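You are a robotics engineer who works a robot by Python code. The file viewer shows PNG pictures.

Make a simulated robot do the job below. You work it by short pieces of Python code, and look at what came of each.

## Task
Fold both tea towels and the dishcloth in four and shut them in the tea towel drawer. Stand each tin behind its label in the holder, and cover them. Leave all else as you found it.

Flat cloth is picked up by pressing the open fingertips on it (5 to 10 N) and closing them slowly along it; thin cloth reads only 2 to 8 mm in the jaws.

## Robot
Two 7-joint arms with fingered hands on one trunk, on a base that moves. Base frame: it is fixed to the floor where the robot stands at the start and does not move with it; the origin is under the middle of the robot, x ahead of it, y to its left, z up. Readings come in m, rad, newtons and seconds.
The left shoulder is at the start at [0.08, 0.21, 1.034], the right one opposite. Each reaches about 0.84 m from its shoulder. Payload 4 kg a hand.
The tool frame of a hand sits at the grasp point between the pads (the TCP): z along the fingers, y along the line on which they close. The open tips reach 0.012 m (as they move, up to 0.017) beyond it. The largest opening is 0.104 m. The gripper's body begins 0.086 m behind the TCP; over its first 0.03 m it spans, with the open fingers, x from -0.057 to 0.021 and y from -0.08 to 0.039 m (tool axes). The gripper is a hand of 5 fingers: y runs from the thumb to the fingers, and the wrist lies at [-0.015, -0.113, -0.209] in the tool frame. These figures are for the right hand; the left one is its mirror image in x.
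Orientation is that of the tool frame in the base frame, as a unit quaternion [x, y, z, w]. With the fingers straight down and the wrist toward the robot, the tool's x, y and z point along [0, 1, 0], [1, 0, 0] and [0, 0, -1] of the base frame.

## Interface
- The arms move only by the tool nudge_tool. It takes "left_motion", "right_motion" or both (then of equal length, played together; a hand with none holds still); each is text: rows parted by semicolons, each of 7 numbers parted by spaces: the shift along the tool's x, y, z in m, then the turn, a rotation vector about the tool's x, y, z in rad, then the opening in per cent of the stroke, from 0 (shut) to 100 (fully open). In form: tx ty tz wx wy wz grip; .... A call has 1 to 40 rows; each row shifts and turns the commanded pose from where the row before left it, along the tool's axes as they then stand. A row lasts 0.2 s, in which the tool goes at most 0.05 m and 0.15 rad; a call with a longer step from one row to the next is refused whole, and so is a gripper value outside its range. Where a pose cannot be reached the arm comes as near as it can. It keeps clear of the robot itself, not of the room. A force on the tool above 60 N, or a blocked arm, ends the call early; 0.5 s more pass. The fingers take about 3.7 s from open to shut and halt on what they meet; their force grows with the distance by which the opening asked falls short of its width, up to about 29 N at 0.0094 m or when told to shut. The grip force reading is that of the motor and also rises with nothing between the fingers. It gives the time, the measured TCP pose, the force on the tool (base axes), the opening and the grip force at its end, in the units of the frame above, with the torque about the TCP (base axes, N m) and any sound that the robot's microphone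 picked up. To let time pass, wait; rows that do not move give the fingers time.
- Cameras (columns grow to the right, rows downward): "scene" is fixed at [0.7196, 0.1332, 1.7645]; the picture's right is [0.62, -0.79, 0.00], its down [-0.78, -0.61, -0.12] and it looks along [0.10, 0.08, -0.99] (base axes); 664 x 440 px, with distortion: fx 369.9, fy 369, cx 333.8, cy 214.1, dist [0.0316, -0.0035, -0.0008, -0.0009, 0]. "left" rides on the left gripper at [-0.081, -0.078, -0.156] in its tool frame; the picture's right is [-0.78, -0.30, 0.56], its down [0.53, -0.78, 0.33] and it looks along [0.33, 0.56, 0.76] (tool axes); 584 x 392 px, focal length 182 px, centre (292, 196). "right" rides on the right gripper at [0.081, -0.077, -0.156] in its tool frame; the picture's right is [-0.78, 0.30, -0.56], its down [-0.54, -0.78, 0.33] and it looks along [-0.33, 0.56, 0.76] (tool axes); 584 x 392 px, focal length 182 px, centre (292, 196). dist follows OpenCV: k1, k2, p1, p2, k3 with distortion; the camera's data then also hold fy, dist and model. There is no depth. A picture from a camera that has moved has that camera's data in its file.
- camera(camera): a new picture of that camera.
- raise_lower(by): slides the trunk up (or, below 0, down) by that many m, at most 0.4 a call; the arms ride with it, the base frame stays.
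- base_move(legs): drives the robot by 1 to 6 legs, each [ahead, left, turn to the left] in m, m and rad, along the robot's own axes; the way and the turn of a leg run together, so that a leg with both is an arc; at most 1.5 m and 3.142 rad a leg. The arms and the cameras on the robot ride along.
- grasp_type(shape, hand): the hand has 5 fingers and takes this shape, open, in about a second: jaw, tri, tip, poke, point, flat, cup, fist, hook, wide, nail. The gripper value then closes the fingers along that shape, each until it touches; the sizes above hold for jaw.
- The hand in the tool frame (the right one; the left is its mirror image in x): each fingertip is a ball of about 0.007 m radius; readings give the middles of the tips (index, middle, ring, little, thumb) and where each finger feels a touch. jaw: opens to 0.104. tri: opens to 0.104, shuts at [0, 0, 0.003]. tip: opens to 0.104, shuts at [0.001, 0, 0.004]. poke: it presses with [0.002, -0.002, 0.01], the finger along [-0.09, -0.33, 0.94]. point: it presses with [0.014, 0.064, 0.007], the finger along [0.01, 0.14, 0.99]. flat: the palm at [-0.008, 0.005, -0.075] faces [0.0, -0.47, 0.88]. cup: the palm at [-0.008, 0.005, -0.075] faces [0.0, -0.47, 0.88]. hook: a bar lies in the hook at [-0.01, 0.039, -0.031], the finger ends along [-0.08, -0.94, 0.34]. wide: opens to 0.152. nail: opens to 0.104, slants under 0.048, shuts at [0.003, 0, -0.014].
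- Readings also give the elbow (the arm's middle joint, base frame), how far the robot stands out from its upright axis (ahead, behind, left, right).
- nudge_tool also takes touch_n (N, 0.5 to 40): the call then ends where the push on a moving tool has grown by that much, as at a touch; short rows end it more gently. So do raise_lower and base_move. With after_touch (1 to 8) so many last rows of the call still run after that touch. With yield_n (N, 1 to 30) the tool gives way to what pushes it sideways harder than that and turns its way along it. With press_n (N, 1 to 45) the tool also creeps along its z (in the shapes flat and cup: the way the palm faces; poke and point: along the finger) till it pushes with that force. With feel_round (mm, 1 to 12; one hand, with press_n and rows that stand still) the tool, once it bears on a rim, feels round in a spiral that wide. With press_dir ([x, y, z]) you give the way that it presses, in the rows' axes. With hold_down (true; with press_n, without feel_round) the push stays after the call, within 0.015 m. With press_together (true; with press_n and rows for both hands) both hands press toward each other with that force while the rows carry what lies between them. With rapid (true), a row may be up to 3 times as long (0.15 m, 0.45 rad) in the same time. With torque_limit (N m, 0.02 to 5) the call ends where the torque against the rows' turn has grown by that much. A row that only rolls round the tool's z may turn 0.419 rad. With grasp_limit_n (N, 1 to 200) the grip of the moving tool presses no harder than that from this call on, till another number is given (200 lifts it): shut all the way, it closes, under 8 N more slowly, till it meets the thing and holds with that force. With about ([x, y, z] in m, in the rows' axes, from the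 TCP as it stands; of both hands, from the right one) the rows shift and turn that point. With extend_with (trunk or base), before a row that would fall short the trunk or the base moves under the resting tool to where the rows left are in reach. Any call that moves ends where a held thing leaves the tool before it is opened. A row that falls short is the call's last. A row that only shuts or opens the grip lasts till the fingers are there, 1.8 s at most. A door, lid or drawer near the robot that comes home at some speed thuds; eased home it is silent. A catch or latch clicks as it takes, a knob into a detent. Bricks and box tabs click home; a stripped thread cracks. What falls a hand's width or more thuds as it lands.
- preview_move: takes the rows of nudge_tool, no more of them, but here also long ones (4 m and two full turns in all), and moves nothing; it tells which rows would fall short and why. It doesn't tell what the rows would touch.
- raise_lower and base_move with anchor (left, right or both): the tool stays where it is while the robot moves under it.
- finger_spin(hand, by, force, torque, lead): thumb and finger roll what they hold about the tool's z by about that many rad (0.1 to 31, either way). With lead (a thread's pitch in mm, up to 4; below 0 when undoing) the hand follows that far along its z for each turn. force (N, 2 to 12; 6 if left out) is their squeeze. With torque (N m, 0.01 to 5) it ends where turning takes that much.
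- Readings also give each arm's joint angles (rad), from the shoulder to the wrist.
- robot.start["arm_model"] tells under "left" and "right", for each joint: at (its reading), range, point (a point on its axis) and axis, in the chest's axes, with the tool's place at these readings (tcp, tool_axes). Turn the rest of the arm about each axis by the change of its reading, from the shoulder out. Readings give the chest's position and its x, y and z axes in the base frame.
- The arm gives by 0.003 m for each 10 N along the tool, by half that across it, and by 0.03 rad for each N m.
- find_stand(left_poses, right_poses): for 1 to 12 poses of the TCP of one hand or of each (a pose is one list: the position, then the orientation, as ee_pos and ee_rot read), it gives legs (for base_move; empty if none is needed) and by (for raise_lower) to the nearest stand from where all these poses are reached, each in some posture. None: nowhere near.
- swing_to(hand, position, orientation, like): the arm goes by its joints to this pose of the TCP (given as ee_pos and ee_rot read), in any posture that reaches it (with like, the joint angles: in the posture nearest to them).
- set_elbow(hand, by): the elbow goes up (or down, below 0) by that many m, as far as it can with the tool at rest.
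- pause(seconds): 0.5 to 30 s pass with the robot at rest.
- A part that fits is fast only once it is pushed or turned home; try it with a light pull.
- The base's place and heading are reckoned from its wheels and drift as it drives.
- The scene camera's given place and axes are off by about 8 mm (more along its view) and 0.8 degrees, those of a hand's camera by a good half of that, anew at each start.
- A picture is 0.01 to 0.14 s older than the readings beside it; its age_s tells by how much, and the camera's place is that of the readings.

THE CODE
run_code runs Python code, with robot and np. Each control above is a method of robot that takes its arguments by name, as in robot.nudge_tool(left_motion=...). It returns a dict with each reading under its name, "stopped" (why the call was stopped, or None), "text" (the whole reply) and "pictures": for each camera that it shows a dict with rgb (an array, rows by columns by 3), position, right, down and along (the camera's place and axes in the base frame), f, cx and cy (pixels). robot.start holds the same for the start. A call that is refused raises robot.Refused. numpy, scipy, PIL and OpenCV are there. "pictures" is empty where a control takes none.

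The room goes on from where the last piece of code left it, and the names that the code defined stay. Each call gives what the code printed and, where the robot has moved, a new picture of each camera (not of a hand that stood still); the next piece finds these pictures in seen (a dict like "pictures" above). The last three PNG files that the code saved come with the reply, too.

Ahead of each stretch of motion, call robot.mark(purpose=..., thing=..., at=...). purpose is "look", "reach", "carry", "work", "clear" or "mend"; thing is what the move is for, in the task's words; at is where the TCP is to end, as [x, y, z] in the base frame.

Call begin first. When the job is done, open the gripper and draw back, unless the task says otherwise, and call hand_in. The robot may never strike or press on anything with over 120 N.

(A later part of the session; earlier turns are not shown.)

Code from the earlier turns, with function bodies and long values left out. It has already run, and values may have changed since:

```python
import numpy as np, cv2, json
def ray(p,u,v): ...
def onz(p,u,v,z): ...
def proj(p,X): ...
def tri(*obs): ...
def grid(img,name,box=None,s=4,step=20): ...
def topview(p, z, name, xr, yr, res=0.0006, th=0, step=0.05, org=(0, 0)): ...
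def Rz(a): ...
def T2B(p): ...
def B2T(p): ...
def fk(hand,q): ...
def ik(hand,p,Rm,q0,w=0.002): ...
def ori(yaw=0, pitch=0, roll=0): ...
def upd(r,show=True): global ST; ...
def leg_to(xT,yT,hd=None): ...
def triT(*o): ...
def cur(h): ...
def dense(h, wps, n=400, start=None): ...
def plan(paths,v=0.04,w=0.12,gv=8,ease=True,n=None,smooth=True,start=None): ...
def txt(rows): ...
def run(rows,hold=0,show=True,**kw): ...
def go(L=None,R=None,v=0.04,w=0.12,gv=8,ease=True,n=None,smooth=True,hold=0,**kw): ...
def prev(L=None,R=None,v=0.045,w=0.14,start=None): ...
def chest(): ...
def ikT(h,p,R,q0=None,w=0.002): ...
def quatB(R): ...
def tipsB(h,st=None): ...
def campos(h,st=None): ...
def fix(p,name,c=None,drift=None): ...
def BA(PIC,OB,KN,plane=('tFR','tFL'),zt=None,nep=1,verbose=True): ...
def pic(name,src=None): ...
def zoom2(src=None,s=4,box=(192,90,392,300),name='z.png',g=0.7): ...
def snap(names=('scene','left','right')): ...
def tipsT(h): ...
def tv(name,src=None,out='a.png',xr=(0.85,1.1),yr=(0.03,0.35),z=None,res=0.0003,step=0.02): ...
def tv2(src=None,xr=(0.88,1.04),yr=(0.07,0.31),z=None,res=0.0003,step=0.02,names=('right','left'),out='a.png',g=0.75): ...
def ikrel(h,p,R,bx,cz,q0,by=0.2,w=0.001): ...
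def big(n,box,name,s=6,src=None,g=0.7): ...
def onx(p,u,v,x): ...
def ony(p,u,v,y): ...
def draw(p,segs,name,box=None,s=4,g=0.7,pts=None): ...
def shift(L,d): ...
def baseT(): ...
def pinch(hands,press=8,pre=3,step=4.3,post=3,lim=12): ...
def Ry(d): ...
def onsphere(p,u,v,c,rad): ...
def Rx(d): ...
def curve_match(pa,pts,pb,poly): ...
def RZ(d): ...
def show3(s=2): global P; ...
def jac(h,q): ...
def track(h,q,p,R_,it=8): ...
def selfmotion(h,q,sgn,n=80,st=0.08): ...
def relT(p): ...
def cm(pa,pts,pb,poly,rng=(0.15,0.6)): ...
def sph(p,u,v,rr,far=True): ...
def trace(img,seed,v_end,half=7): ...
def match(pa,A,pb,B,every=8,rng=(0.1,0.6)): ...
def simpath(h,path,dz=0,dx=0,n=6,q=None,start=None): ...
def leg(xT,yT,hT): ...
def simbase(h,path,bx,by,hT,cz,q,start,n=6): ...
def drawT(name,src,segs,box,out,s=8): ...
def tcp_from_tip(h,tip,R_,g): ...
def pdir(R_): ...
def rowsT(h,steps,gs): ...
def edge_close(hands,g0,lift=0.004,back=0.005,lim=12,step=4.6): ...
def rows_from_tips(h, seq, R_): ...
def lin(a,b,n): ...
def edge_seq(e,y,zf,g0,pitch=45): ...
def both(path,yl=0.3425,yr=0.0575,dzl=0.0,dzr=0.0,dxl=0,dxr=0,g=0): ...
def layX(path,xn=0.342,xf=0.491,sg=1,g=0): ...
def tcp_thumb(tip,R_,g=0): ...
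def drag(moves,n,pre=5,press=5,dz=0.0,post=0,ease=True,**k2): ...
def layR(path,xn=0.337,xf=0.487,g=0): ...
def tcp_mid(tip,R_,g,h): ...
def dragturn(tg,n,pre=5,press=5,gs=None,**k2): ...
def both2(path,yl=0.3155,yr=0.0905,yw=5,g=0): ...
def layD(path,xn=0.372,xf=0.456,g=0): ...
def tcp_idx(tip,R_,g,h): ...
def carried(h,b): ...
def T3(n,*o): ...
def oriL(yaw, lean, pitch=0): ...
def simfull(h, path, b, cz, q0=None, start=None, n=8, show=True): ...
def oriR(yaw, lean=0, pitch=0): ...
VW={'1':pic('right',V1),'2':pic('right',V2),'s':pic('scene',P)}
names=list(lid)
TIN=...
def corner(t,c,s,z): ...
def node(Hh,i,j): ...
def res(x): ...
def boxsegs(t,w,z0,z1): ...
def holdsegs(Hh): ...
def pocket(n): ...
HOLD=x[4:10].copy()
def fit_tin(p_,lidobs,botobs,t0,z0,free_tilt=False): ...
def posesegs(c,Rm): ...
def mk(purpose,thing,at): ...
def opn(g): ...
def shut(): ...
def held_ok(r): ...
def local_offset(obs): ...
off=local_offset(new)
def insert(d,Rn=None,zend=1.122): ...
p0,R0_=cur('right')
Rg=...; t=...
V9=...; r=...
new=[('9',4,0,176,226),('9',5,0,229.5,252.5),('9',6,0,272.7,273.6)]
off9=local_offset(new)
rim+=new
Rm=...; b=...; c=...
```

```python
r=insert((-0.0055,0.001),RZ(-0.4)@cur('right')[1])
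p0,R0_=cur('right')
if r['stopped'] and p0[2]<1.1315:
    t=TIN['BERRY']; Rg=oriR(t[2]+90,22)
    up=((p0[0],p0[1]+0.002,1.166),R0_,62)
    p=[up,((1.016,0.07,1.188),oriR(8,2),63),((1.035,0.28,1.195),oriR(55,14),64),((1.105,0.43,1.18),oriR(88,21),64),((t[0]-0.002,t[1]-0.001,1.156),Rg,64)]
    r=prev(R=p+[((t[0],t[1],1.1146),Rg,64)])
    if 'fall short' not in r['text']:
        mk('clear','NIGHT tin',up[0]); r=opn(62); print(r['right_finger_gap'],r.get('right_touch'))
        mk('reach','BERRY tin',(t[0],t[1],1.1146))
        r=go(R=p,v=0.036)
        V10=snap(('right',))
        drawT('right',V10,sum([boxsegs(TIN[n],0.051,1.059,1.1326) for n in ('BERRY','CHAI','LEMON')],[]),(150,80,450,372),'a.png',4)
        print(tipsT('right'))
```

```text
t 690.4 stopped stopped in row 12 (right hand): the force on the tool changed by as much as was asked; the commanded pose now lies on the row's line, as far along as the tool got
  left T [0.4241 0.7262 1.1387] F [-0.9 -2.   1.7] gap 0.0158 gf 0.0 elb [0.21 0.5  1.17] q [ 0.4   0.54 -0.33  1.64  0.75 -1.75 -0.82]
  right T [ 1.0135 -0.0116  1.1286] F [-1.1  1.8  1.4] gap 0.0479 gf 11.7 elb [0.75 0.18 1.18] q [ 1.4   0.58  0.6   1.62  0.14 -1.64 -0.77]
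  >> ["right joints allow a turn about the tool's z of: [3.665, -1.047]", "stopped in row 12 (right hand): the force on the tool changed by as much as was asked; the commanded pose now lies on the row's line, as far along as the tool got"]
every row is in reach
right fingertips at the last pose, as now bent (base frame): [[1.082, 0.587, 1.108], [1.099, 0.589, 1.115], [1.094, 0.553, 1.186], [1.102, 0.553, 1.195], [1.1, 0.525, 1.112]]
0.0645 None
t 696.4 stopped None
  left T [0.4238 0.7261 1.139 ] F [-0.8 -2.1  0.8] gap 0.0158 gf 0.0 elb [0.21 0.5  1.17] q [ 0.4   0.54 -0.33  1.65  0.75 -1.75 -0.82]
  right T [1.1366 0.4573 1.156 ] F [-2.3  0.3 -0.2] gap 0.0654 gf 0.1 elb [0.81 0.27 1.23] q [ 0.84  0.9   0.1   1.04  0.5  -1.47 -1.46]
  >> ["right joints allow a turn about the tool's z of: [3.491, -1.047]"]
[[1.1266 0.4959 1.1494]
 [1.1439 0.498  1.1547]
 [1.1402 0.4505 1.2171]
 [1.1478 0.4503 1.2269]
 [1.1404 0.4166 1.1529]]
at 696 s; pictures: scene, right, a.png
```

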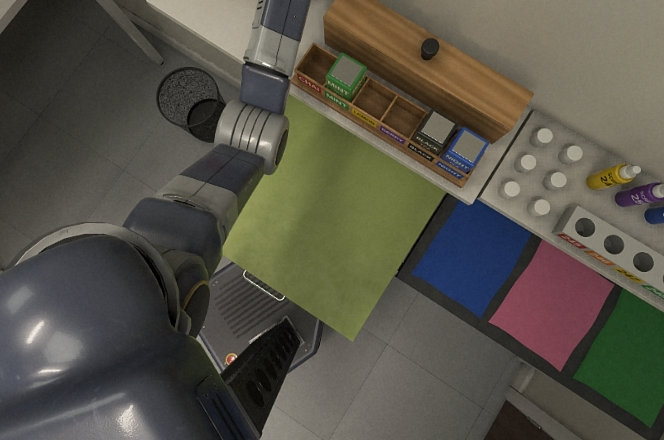

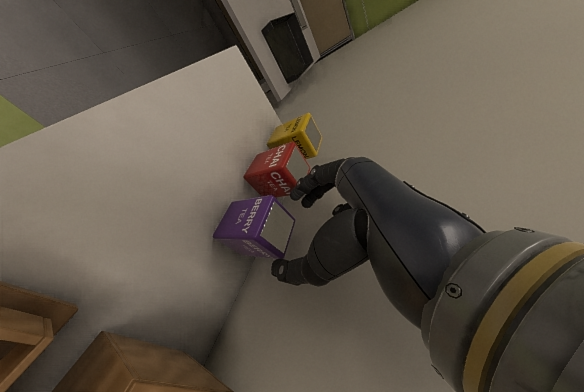

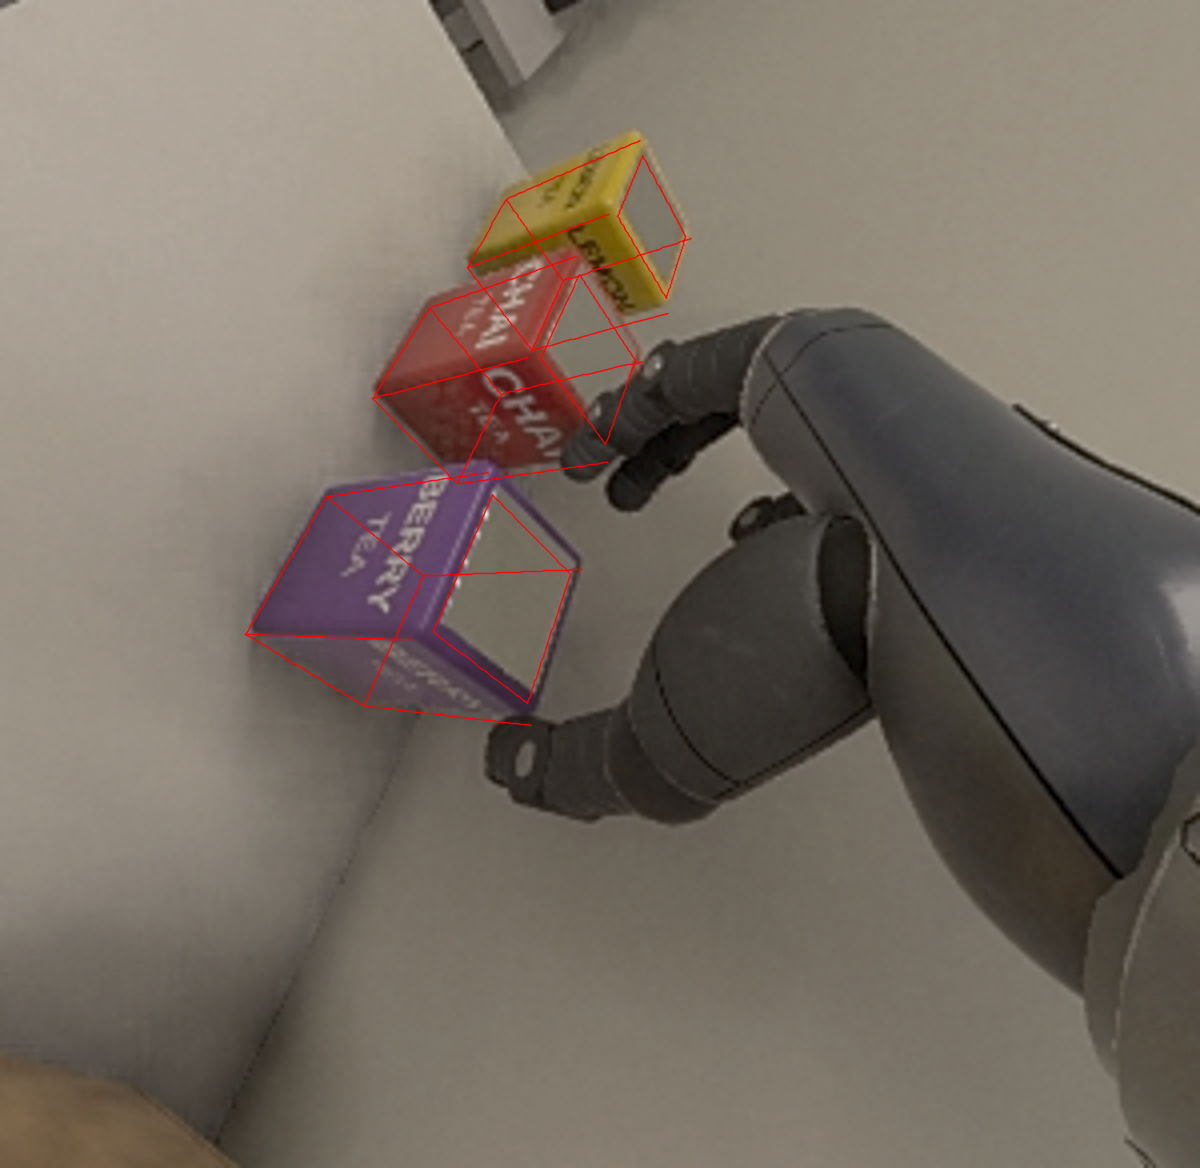

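```python
r=go(R=[((t[0]-0.0015,t[1]+0.002,1.1146),Rg,64)],v=0.016)
r=shut()
if held_ok(r):
    pk=pocket('BERRY')+off9; Rp=oriR(HOLD[3],22)
    mk('carry','BERRY tin',(pk[0],pk[1],1.129))
    p=[((1.127,0.456,1.155),Rg,30),((1.08,0.41,1.205),oriR(72,22),30),((1.035,0.29,1.224),oriR(36,22),30),((1.018,0.17,1.222),oriR(6,22),30),((pk[0],pk[1]+0.008,1.208),Rp,30),((pk[0],pk[1]+0.0015,1.176),Rp,30)]
    r=prev(R=p)
    if 'fall short' not in r['text']:
        r=go(R=p,v=0.034); print(r.get('right_touch'))
        V11=snap(('right','scene'))
        big('right',(135,130,385,335),'a.png',6,V11,0.55)
```

```text
t 697.7 stopped None
  left T [0.4239 0.7263 1.1389] F [-0.7 -2.3  0.8] gap 0.0158 gf 0.1 elb [0.21 0.5  1.17] q [ 0.4   0.54 -0.33  1.65  0.75 -1.75 -0.82]
  right T [1.137  0.4604 1.1144] F [-1.6  0.6  1.3] gap 0.0654 gf 0.1 elb [0.8  0.27 1.22] q [ 0.84  0.84  0.1   0.98  0.51 -1.37 -1.52]
  >> ["right joints allow a turn about the tool's z of: [3.316, -1.047]"]
gap 0.048 gf 12.1 [[0.0083, 0.0262, 0.0043], [-0.0084, 0.0267, 0.0039], None, None, [0.0, -0.0281, 0.0036]]
every row is in reach
right fingertips at the last pose, as now bent (base frame): [[1.031, 0.212, 1.168], [1.033, 0.196, 1.174], [0.994, 0.203, 1.242], [0.994, 0.194, 1.251], [0.968, 0.199, 1.172]]
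t 703.5 stopped None
  left T [0.4238 0.7265 1.1389] F [-0.8 -1.8  1.2] gap 0.0158 gf 0.0 elb [0.21 0.5  1.17] q [ 0.4   0.54 -0.33  1.64  0.75 -1.75 -0.82]
  right T [1.015  0.1136 1.1744] F [-2.6  2.   1.5] gap 0.0479 gf 12.2 elb [0.7  0.22 1.15] q [ 1.    0.41  0.31  1.95 -0.32 -1.61 -0.42]
  >> ["right joints allow a turn about the tool's z of: [3.316, -0.873]"]
[[0.0085, 0.0256, 0.0046], [-0.009, 0.0273, 0.0041], None, None, [0.0, -0.0276, 0.0031]]
at 704 s; pictures: scene, right, a.png
```

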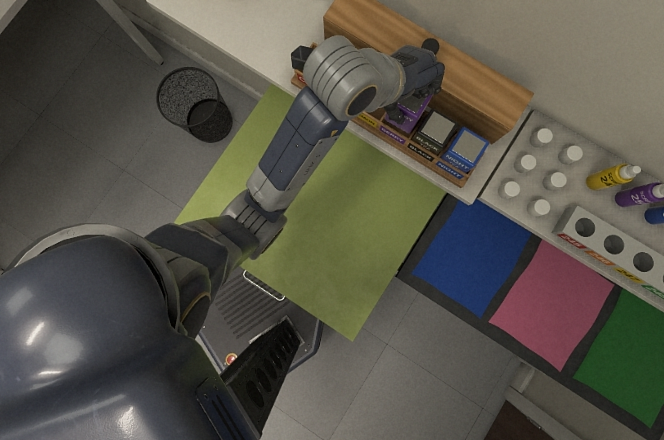

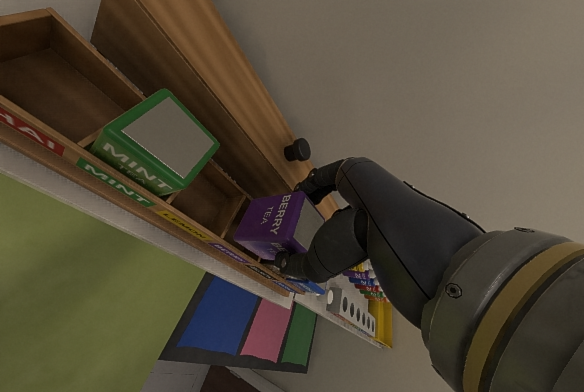

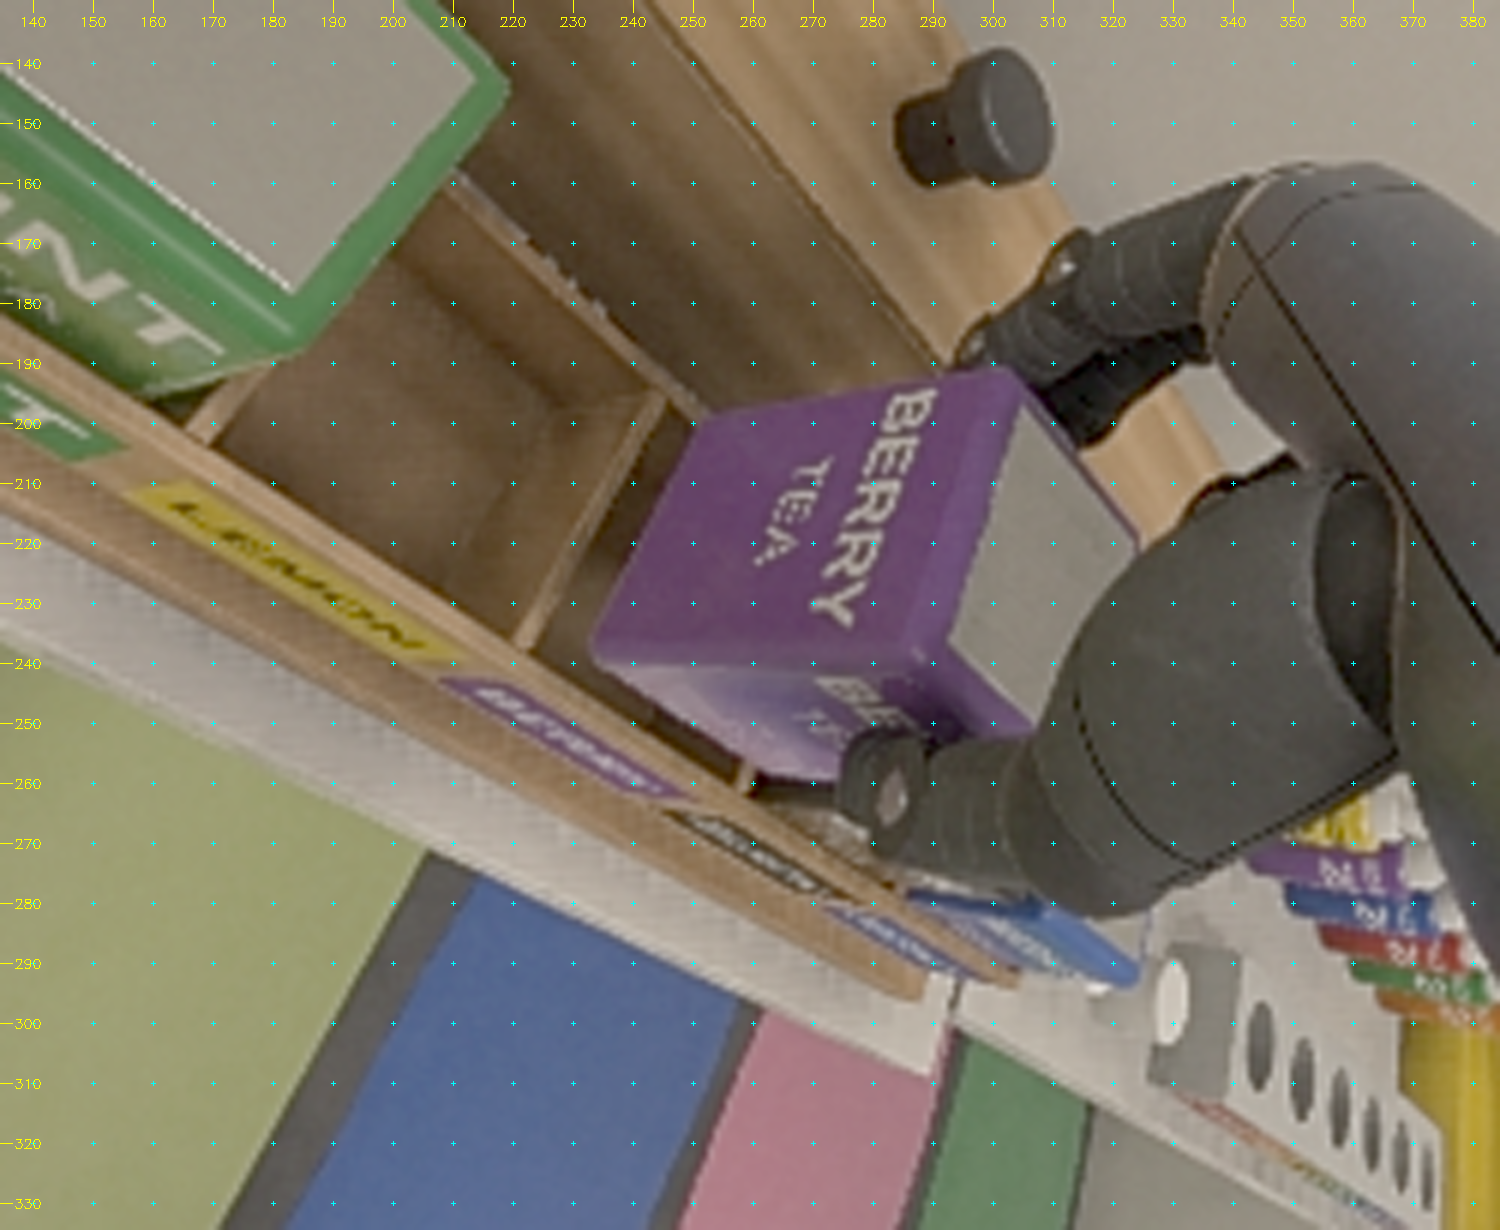

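```python
VW['11']=pic('right',V11)
new=[('11',2,0,166.3,204),('11',3,0,220.8,239.3),('11',3,1,245,194.5),('11',4,0,257.7,262.7)]
off11=local_offset(new); rim+=new
c,Rm,b=fit_tin(VW['11'],[('BL',304.8,196.5),('FL',292.3,236)],[('FL',232.6,239),('BL',252.3,198.6),('FR',261,257.6)],(1.016,0.112,0),1.1744+0.019)
print('pocket',pocket('BERRY')+off11,'delta',pocket('BERRY')+off11-b)
drawT('right',V11,posesegs(c,Rm)+holdsegs(HOLD),(135,130,385,335),'a.png',6)
```

```text
rim offsets mm [[0.0, -0.2], [-0.3, -0.6], [-0.6, 0.6], [-0.0, -0.4]]
top [1.0163 0.1129 1.194 ] yaw,rx,ry [0.2083 0.1224 0.6662] bottom [1.0154 0.113  1.1204] res [-0.3  0.4  0.2 -0.  -0.4 -1.  -0.4  0.4  0.7  0.1  0.3  0.   0.2]
pocket [1.0158 0.1117 1.1094] delta [ 0.0004 -0.0013 -0.0111]
at 704 s; pictures: a.png
```

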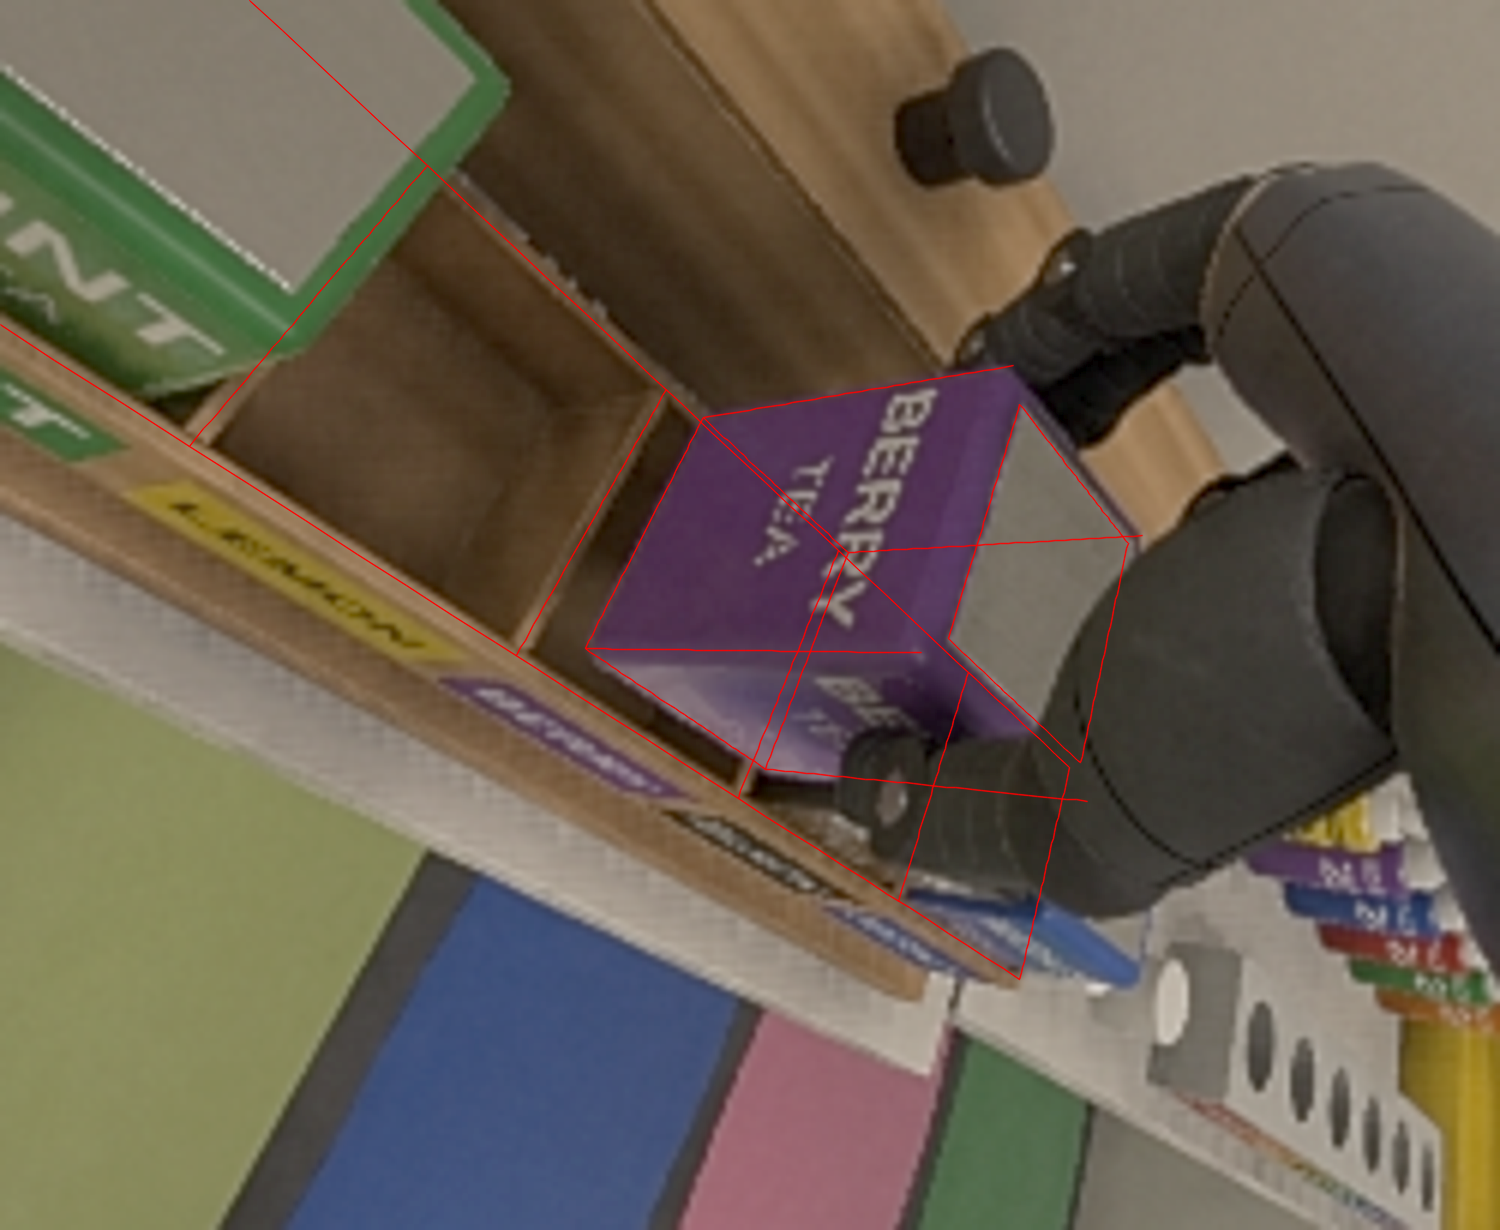

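```python
r=insert((0.0,-0.0012),RZ(-0.3)@cur('right')[1],1.121)
p0,R0_=cur('right')
if r['stopped'] and p0[2]<1.1305:
    t=TIN['CHAI']; Rg=oriR(t[2]+90,22)
    up=((p0[0],p0[1]+0.004,1.168),R0_,62)
    p=[up,((1.018,0.18,1.19),oriR(10,22),62),((1.045,0.37,1.195),oriR(58,22),62),((1.10,0.52,1.18),oriR(88,22),62),((t[0]-0.003,t[1]-0.001,1.156),Rg,62)]
    r=prev(R=p+[((t[0],t[1],1.1146),Rg,62)])
    if 'fall short' not in r['text']:
        mk('clear','BERRY tin',up[0]); r=opn(62); print(r['right_finger_gap'],r.get('right_touch'))
        mk('reach','CHAI tin',(t[0],t[1],1.1146))
        r=go(R=p,v=0.036)
        V12=snap(('right',))
        drawT('right',V12,sum([boxsegs(TIN[n],0.051,1.059,1.1326) for n in ('CHAI','LEMON')],[]),(190,120,390,300),'a.png',6)
        print(tipsT('right'))
```

```text
t 706.5 stopped stopped in row 11 (right hand): the force on the tool changed by as much as was asked; the commanded pose now lies on the row's line, as far along as the tool got
  left T [0.4238 0.7265 1.1387] F [-1.1  0.2  1.1] gap 0.0158 gf 0.1 elb [0.21 0.5  1.17] q [ 0.4   0.54 -0.33  1.64  0.75 -1.75 -0.82]
  right T [1.0153 0.1133 1.1283] F [-3.1  0.6  1.6] gap 0.0479 gf 12.1 elb [0.67 0.22 1.14] q [ 0.98  0.29  0.32  1.9  -0.3  -1.46 -0.35]
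  >> ["right joints allow a turn about the tool's z of: [3.316, -1.222]", "stopped in row 11 (right hand): the force on the tool changed by as much as was asked; the commanded pose now lies on the row's line, as far along as the tool got"]
every row is in reach
right fingertips at the last pose, as now bent (base frame): [[1.064, 0.676, 1.106], [1.079, 0.68, 1.113], [1.074, 0.642, 1.183], [1.083, 0.642, 1.192], [1.081, 0.615, 1.111]]
0.0642 None
t 712.2 stopped None
  left T [0.4237 0.7261 1.1389] F [-1.1 -0.4  1.6] gap 0.0158 gf 0.0 elb [0.21 0.5  1.17] q [ 0.4   0.54 -0.33  1.65  0.75 -1.75 -0.82]
  right T [1.1253 0.549  1.1557] F [-1.8  1.6  1.2] gap 0.0643 gf 0.1 elb [0.81 0.31 1.25] q [ 0.69  0.96  0.05  0.91  0.44 -1.31 -1.31]
  >> ["right joints allow a turn about the tool's z of: [2.793, -0.698]"]
[[1.1167 0.5881 1.1488]
 [1.1334 0.5885 1.1561]
 [1.1283 0.5424 1.2161]
 [1.1356 0.5418 1.2267]
 [1.129  0.509  1.1529]]
at 712 s; pictures: scene, right, a.png
```

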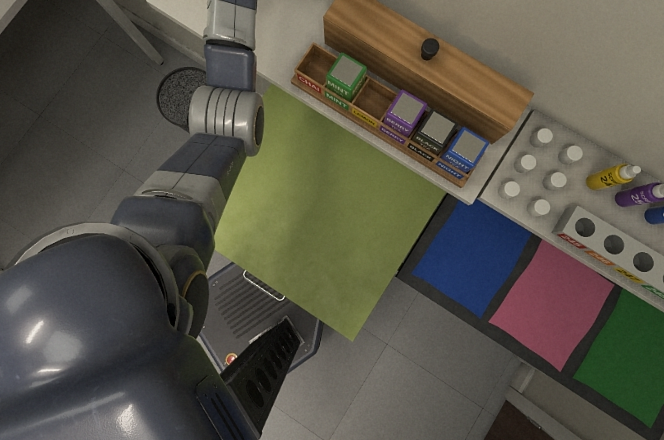

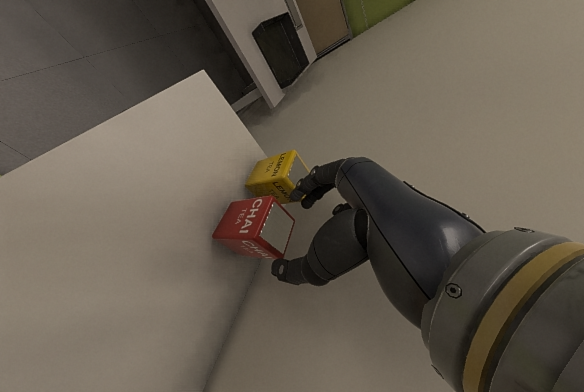

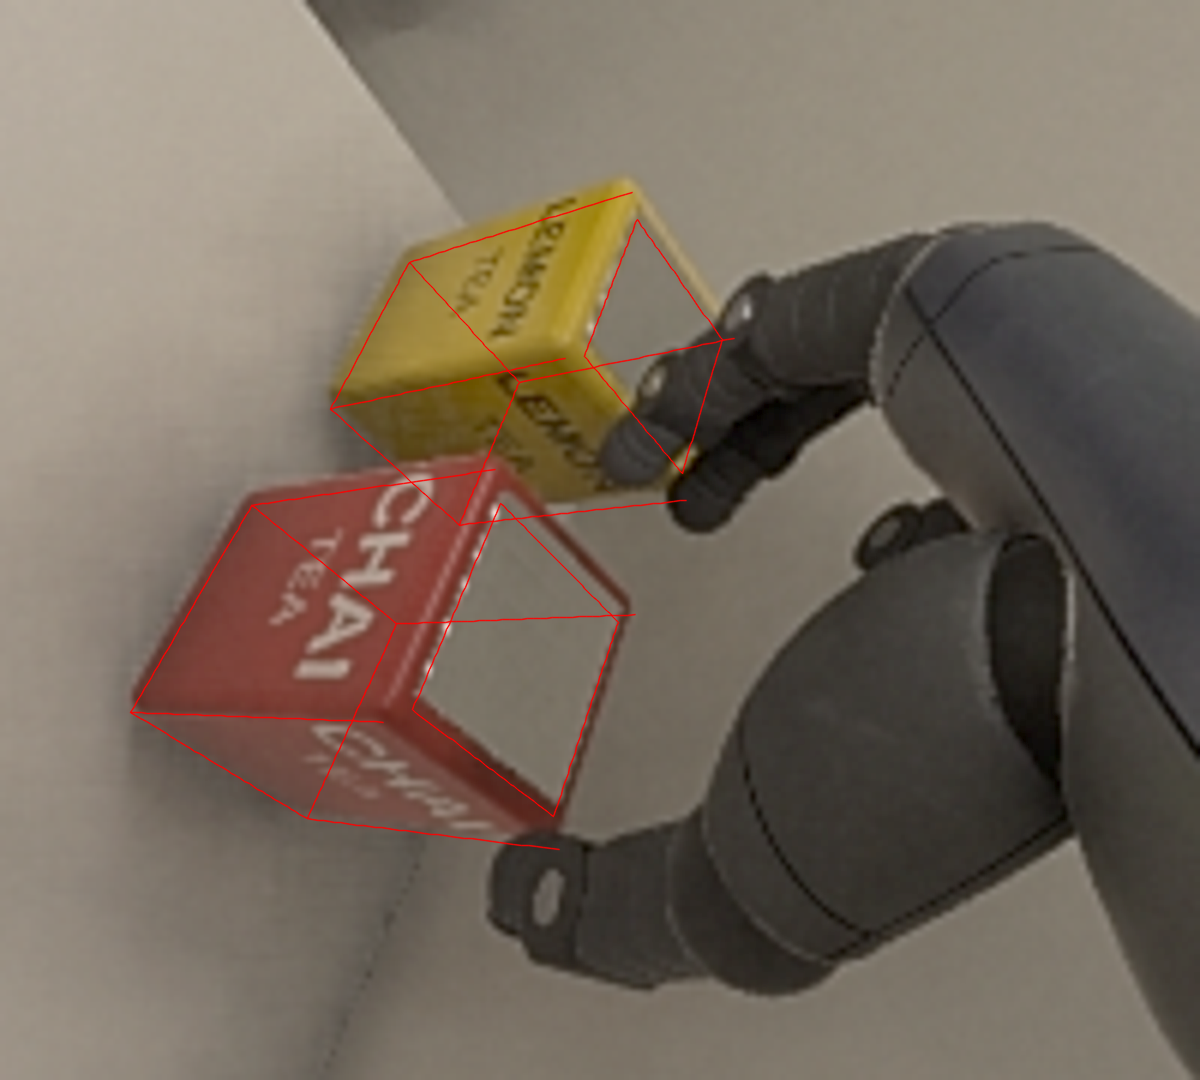

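```python
r=go(R=[((t[0]-0.0015,t[1]+0.0018,1.1146),Rg,62)],v=0.014)
r=shut()
if held_ok(r):
    pk=pocket('CHAI'); Rp=oriR(HOLD[3],22)
    mk('carry','CHAI tin',(pk[0],pk[1],1.129))
    p=[((1.112,0.546,1.15),Rg,30),((1.06,0.48,1.183),oriR(58,22),30),((1.022,0.37,1.188),oriR(15,22),30),((pk[0]+0.001,pk[1]+0.012,1.183),Rp,30),((pk[0]+0.001,pk[1]+0.0015,1.175),Rp,30)]
    r=prev(R=p)
    if 'fall short' not in r['text']:
        r=go(R=p,v=0.032); print(r.get('right_touch'))
        V13=snap(('right','scene'))
        big('right',(165,130,385,335),'a.png',6,V13,0.55)
```

```text
t 713.7 stopped None
  left T [0.4239 0.7264 1.1389] F [-1.6 -0.7  0.4] gap 0.0158 gf 0.1 elb [0.21 0.5  1.17] q [ 0.4   0.54 -0.33  1.65  0.75 -1.75 -0.82]
  right T [1.1261 0.5524 1.1148] F [-1.7  0.1  2.4] gap 0.0642 gf 0.1 elb [0.8  0.31 1.24] q [ 0.68  0.92  0.06  0.85  0.46 -1.21 -1.37]
  >> ["right joints allow a turn about the tool's z of: [2.618, -0.698]"]
gap 0.0475 gf 11.9 [[0.009, 0.026, 0.0048], [-0.0084, 0.0267, 0.0035], None, None, [-0.0002, -0.0283, 0.003]]
every row is in reach
right fingertips at the last pose, as now bent (base frame): [[1.018, 0.398, 1.169], [1.019, 0.382, 1.175], [0.98, 0.387, 1.242], [0.98, 0.379, 1.251], [0.954, 0.384, 1.173]]
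t 718.8 stopped None
  left T [0.4237 0.7264 1.1388] F [-1.4 -0.8  0.2] gap 0.0158 gf 0.1 elb [0.21 0.5  1.17] q [ 0.4   0.54 -0.33  1.65  0.75 -1.75 -0.82]
  right T [1.018  0.2993 1.1757] F [-2.6  0.5 -0.1] gap 0.0473 gf 11.7 elb [0.71 0.27 1.16] q [ 0.59  0.51  0.11  1.78 -0.64 -1.75  0.05]
  >> ["right joints allow a turn about the tool's z of: [2.618, -1.047]"]
[[0.0082, 0.0257, 0.0039], [-0.0093, 0.0261, 0.0035], None, None, [0.0004, -0.0279, 0.003]]
at 719 s; pictures: scene, right, a.png
```

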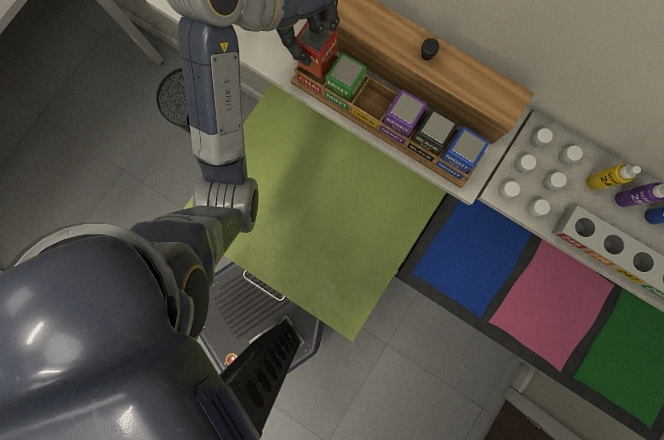

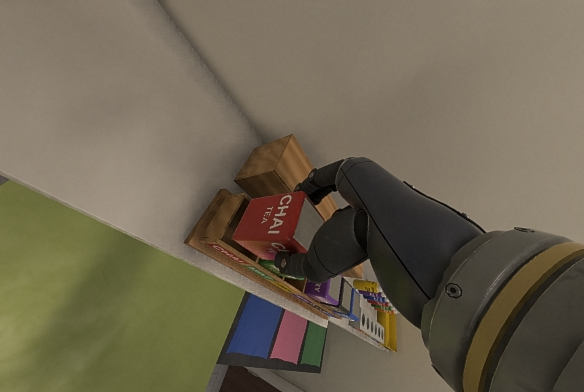

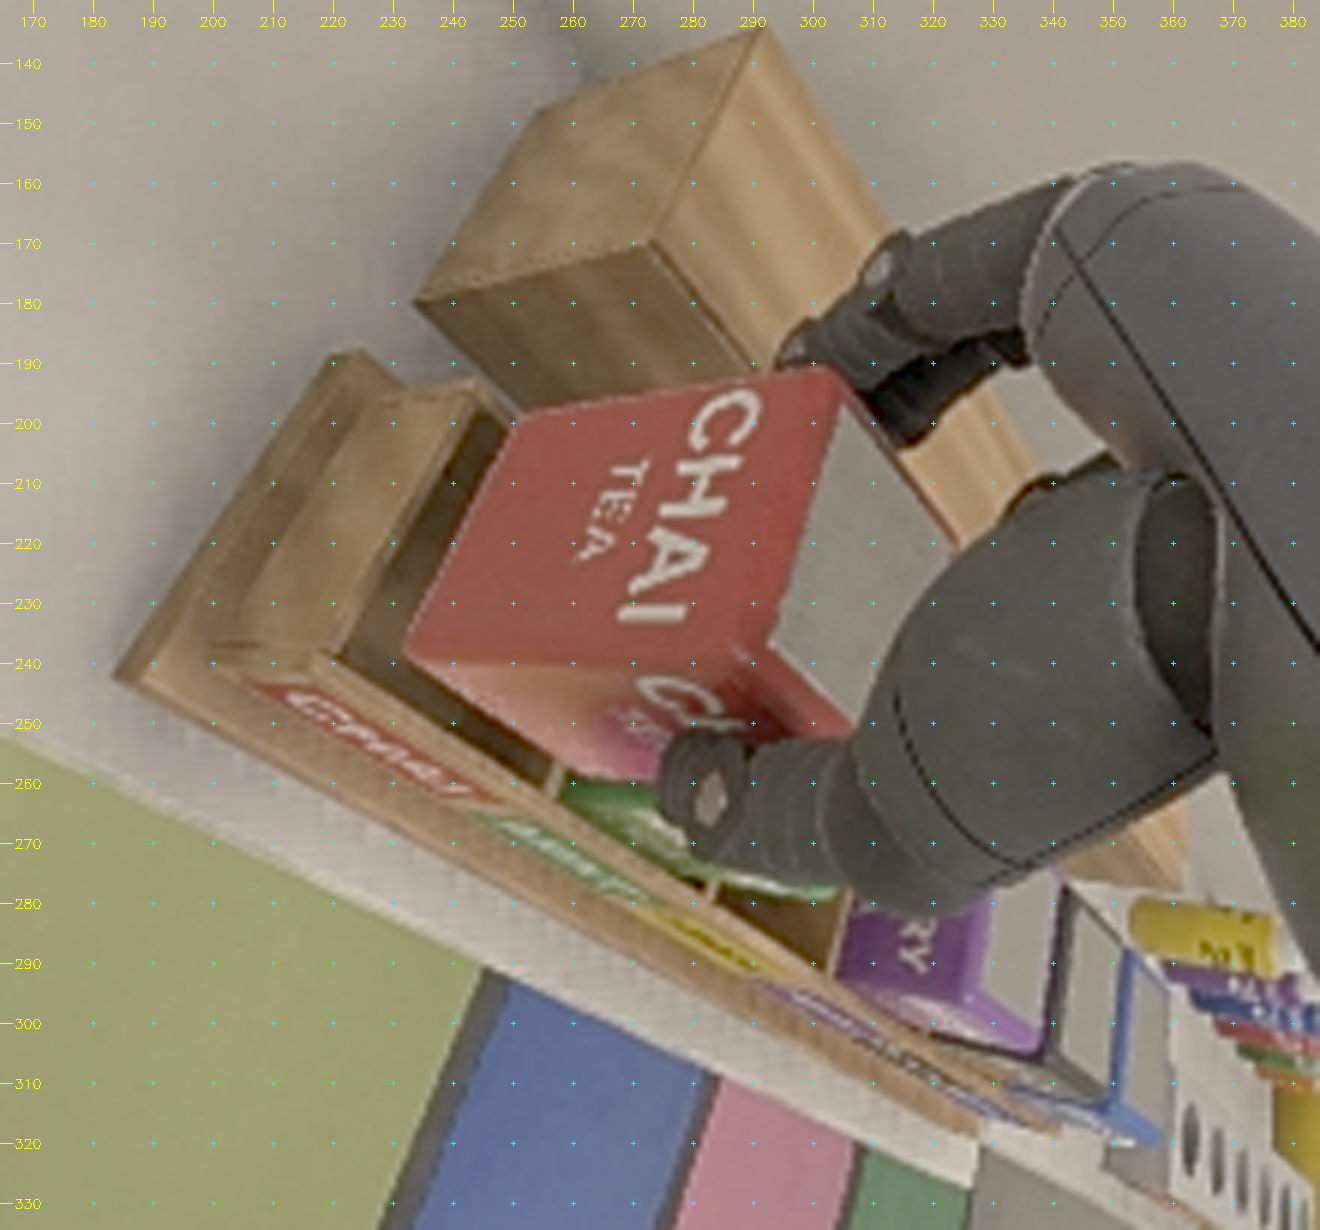

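```python
VW['13']=pic('right',V13)
new=[('13',0,0,218.5,239.3),('13',0,1,244,194.2),('13',1,0,256,263.2),('13',2,0,282.4,280.3),('13',3,0,302.6,293)]
off13=local_offset(new); rim+=new
c,Rm,b=fit_tin(VW['13'],[('BL',304.8,196.8),('FL',292.5,236.5)],[('FL',231.3,238.8),('BL',251,198.6),('FR',259.8,257.5)],(1.016,0.298,0),1.1757+0.019)
print('pocket',pocket('CHAI')+off13,'delta',pocket('CHAI')+off13-b)
drawT('right',V13,posesegs(c,Rm)+holdsegs(HOLD),(165,130,385,335),'a.png',6)
```

```text
rim offsets mm [[0.6, -0.0], [1.1, 0.4], [0.6, -0.8], [0.1, -0.3], [0.3, -0.2]]
top [1.0188 0.2989 1.1953] yaw,rx,ry [0.2951 0.7927 1.2683] bottom [1.0172 0.2999 1.1217] res [-0.4  0.4  0.2 -0.  -0.3 -0.8 -0.2  0.1  0.7  0.1  0.3  0.3  0.4]
pocket [1.0173 0.2979 1.1094] delta [ 0.0001 -0.002  -0.0124]
at 719 s; pictures: a.png
```

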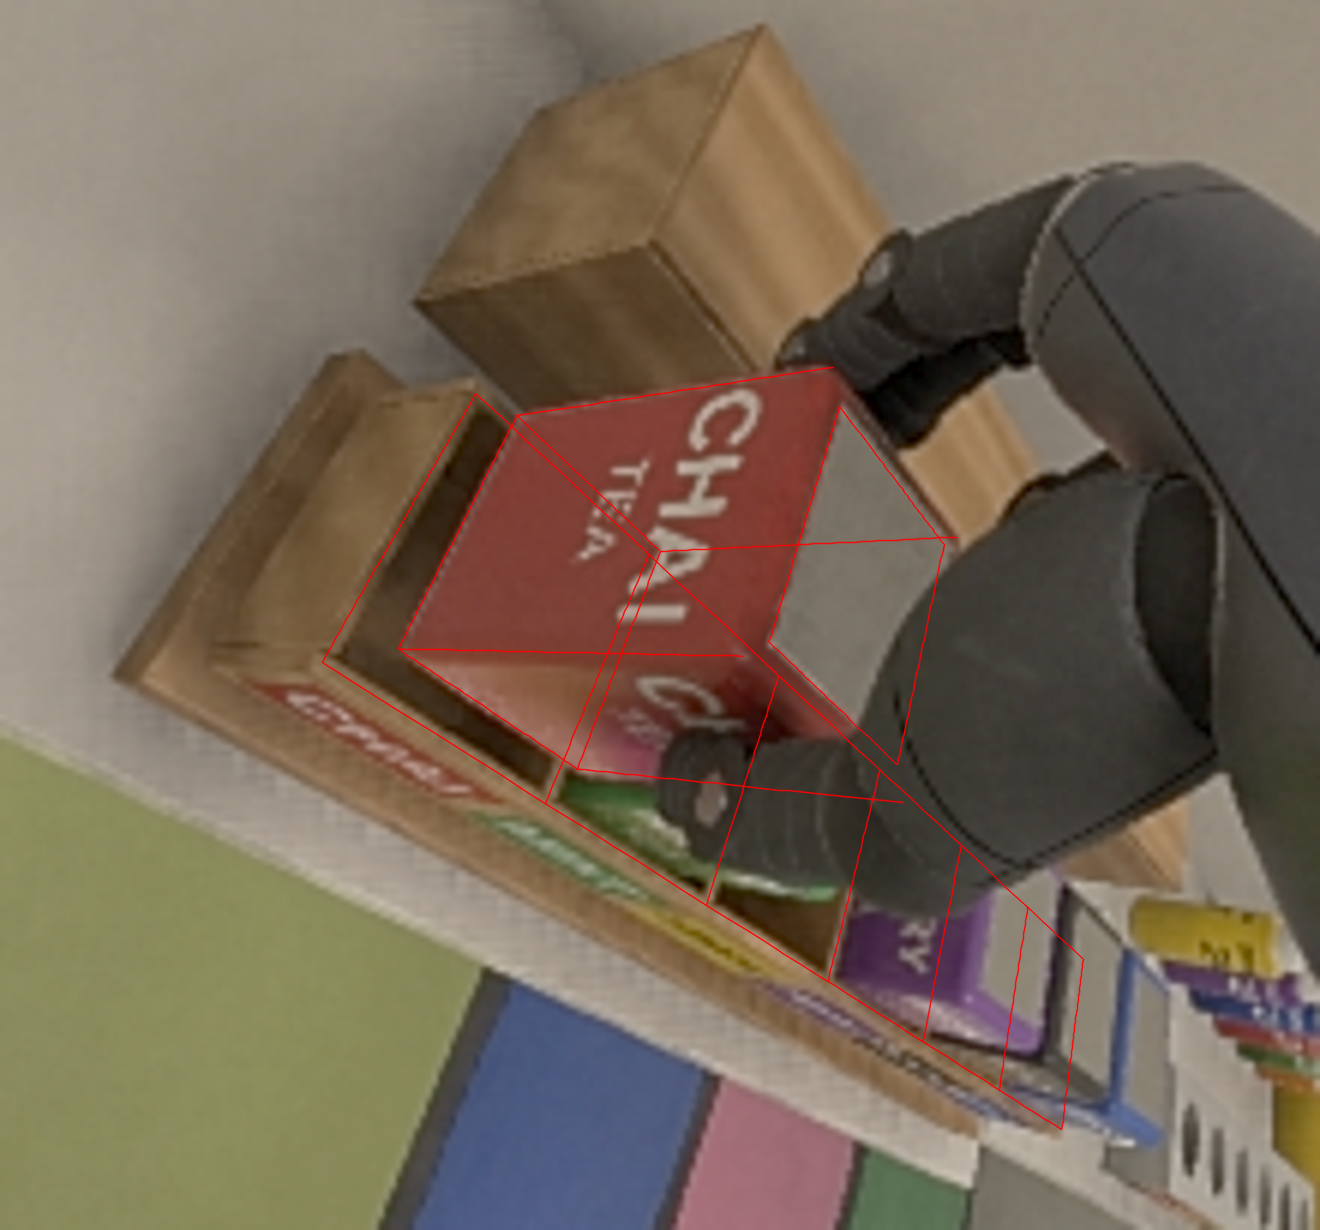

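```python
r=insert((-0.0006,-0.002),RZ(-0.4)@cur('right')[1],1.121)
p0,R0_=cur('right')
if r['stopped'] and p0[2]<1.1305:
    t=TIN['LEMON']+[0,0.002,0]; Rg=oriR(t[2]+90,22)
    up=((p0[0],p0[1]+0.005,1.167),R0_,62)
    p=[up,((1.022,0.36,1.182),oriR(14,22),63),((1.06,0.51,1.18),oriR(64,22),65),((1.11,0.62,1.17),oriR(91,22),66),((t[0]-0.0025,t[1]-0.0005,1.154),Rg,66)]
    r=prev(R=p+[((t[0],t[1],1.1146),Rg,66)])
    if 'fall short' not in r['text']:
        mk('clear','CHAI tin',up[0]); r=opn(62); print(r['right_finger_gap'],r.get('right_touch'))
        mk('reach','LEMON tin',(t[0],t[1],1.1146))
        r=go(R=p,v=0.036)
        V14=snap(('right',))
        drawT('right',V14,boxsegs(t,0.051,1.059,1.1326),(190,120,390,300),'a.png',6)
        print(tipsT('right'))
```

```text
t 721.8 stopped stopped in row 12 (right hand): the force on the tool changed by as much as was asked; the commanded pose now lies on the row's line, as far along as the tool got
  left T [0.4236 0.7266 1.1387] F [-1.8 -2.2  1.3] gap 0.0158 gf 0.1 elb [0.21 0.5  1.17] q [ 0.4   0.54 -0.33  1.64  0.75 -1.75 -0.82]
  right T [1.0175 0.2983 1.1281] F [-3.   0.6  1.6] gap 0.0474 gf 11.4 elb [0.68 0.26 1.15] q [ 0.58  0.4   0.12  1.74 -0.62 -1.62  0.15]
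  >> ["right joints allow a turn about the tool's z of: [2.618, -1.396]", "stopped in row 12 (right hand): the force on the tool changed by as much as was asked; the commanded pose now lies on the row's line, as far along as the tool got"]
every row is in reach
right fingertips at the last pose, as now bent (base frame): [[1.054, 0.762, 1.107], [1.07, 0.765, 1.113], [1.065, 0.729, 1.183], [1.075, 0.728, 1.193], [1.074, 0.701, 1.111]]
0.065 None
t 727.2 stopped None
  left T [0.424  0.7263 1.1389] F [-2.  -2.2  1. ] gap 0.0158 gf 0.0 elb [0.21 0.5  1.17] q [ 0.4   0.54 -0.33  1.65  0.75 -1.75 -0.82]
  right T [1.124  0.6351 1.1527] F [-2.   0.2  1.7] gap 0.069 gf 0.1 elb [0.82 0.35 1.3 ] q [ 0.56  1.15  0.04  0.56  0.42 -1.11 -1.28]
  >> ["right joints allow a turn about the tool's z of: [2.094, -0.175]"]
[[1.1132 0.6755 1.1459]
 [1.1304 0.676  1.1518]
 [1.1281 0.6287 1.2138]
 [1.135  0.6288 1.2226]
 [1.1289 0.5933 1.1504]]
at 727 s; pictures: scene, right, a.png
```

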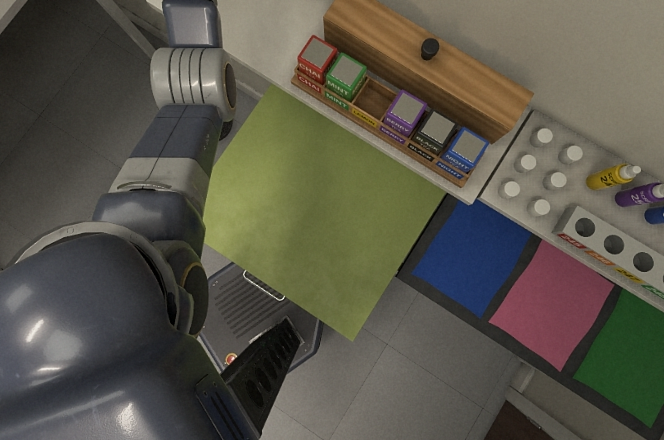

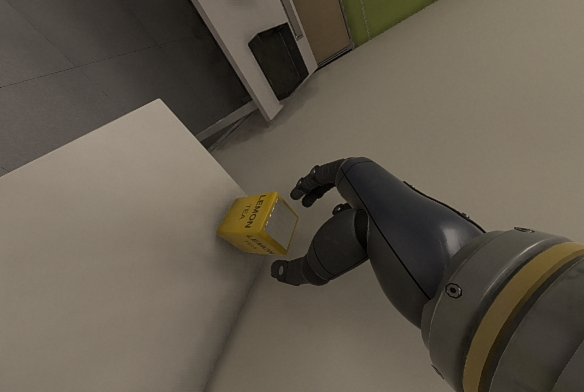

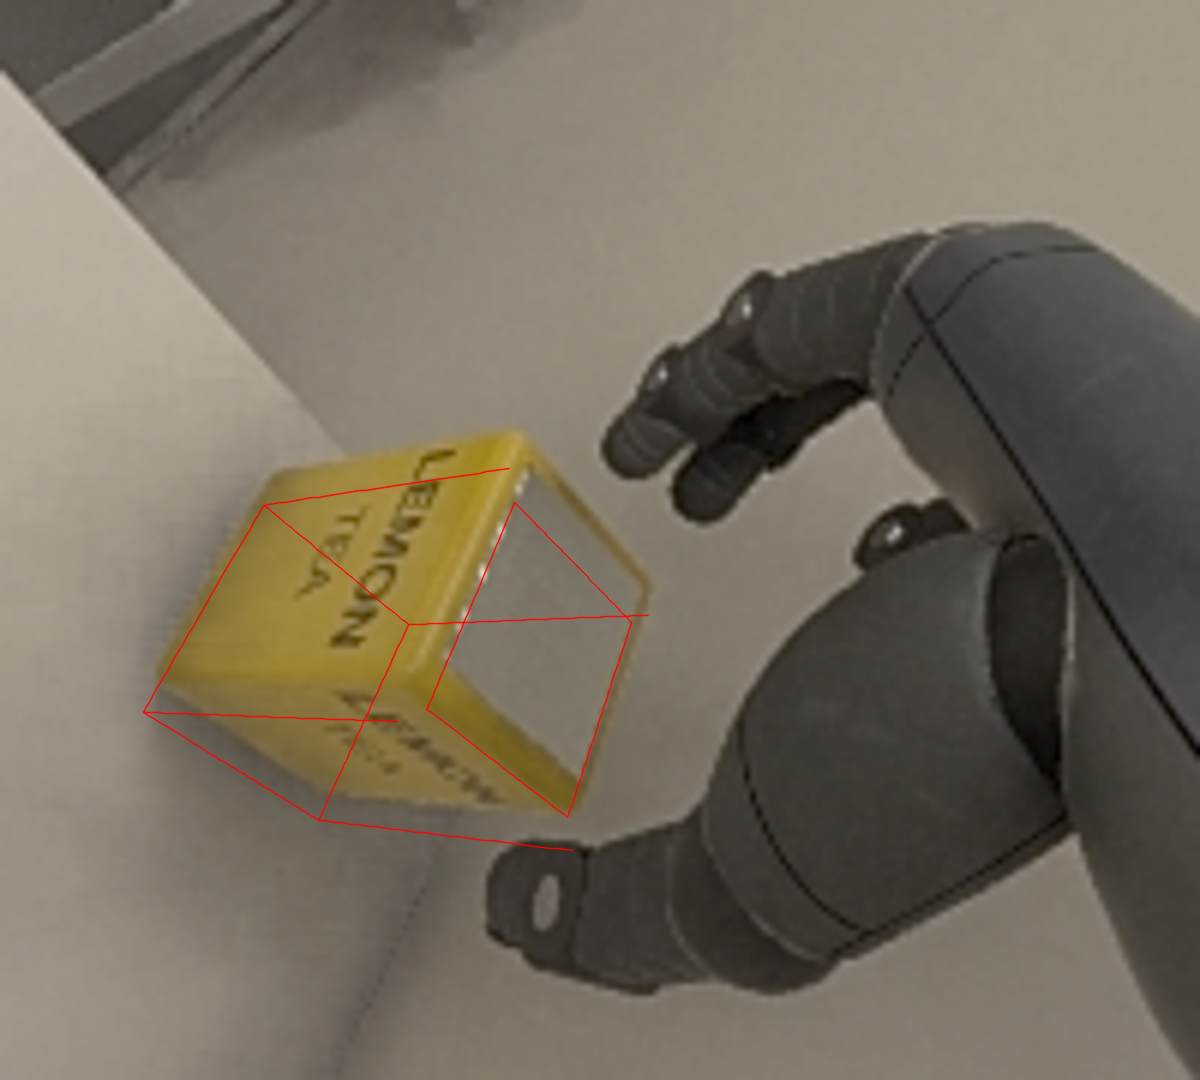

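```python
VW['14']=pic('right',V14)
c,Rm,b=fit_tin(VW['14'],[('FL',278.2,197.2),('FR',263.5,230.3),('BR',286.8,249),('BL',296.8,217.8)],[('FL',235.3,199),('FR',215.5,231.3),('BR',245.3,252)],t,1.1326)
yaw=np.degrees(np.arctan2(Rm[1,0],Rm[0,0])); tL=np.r_[(c[:2]+b[:2])/2,yaw]; print(tL)
drawT('right',V14,posesegs(c,Rm),(190,120,390,300),'a.png',6)
Rg=oriR(tL[2]+90,22)
r=prev(R=[((tL[0]-0.0015,tL[1],1.145),Rg,66),((tL[0]-0.0015,tL[1]+0.0005,1.1146),Rg,66)])
```

```text
top [1.1245 0.6441 1.1337] yaw,rx,ry [ 4.5658 -0.5046  0.0942] bottom [1.1244 0.6434 1.0601] res [-0.3  0.   0.3 -0.2 -0.4  0.1 -0.2  0.   0.4  0.   0.5  0.7 -0.4 -0.6  0.5 -0.2  0. ]
[1.1244 0.6437 4.5653]
every row is in reach
right fingertips at the last pose, as now bent (base frame): [[1.048, 0.78, 1.108], [1.064, 0.783, 1.115], [1.065, 0.735, 1.175], [1.072, 0.735, 1.186], [1.069, 0.7, 1.112]]
at 727 s; pictures: scene, a.png
```

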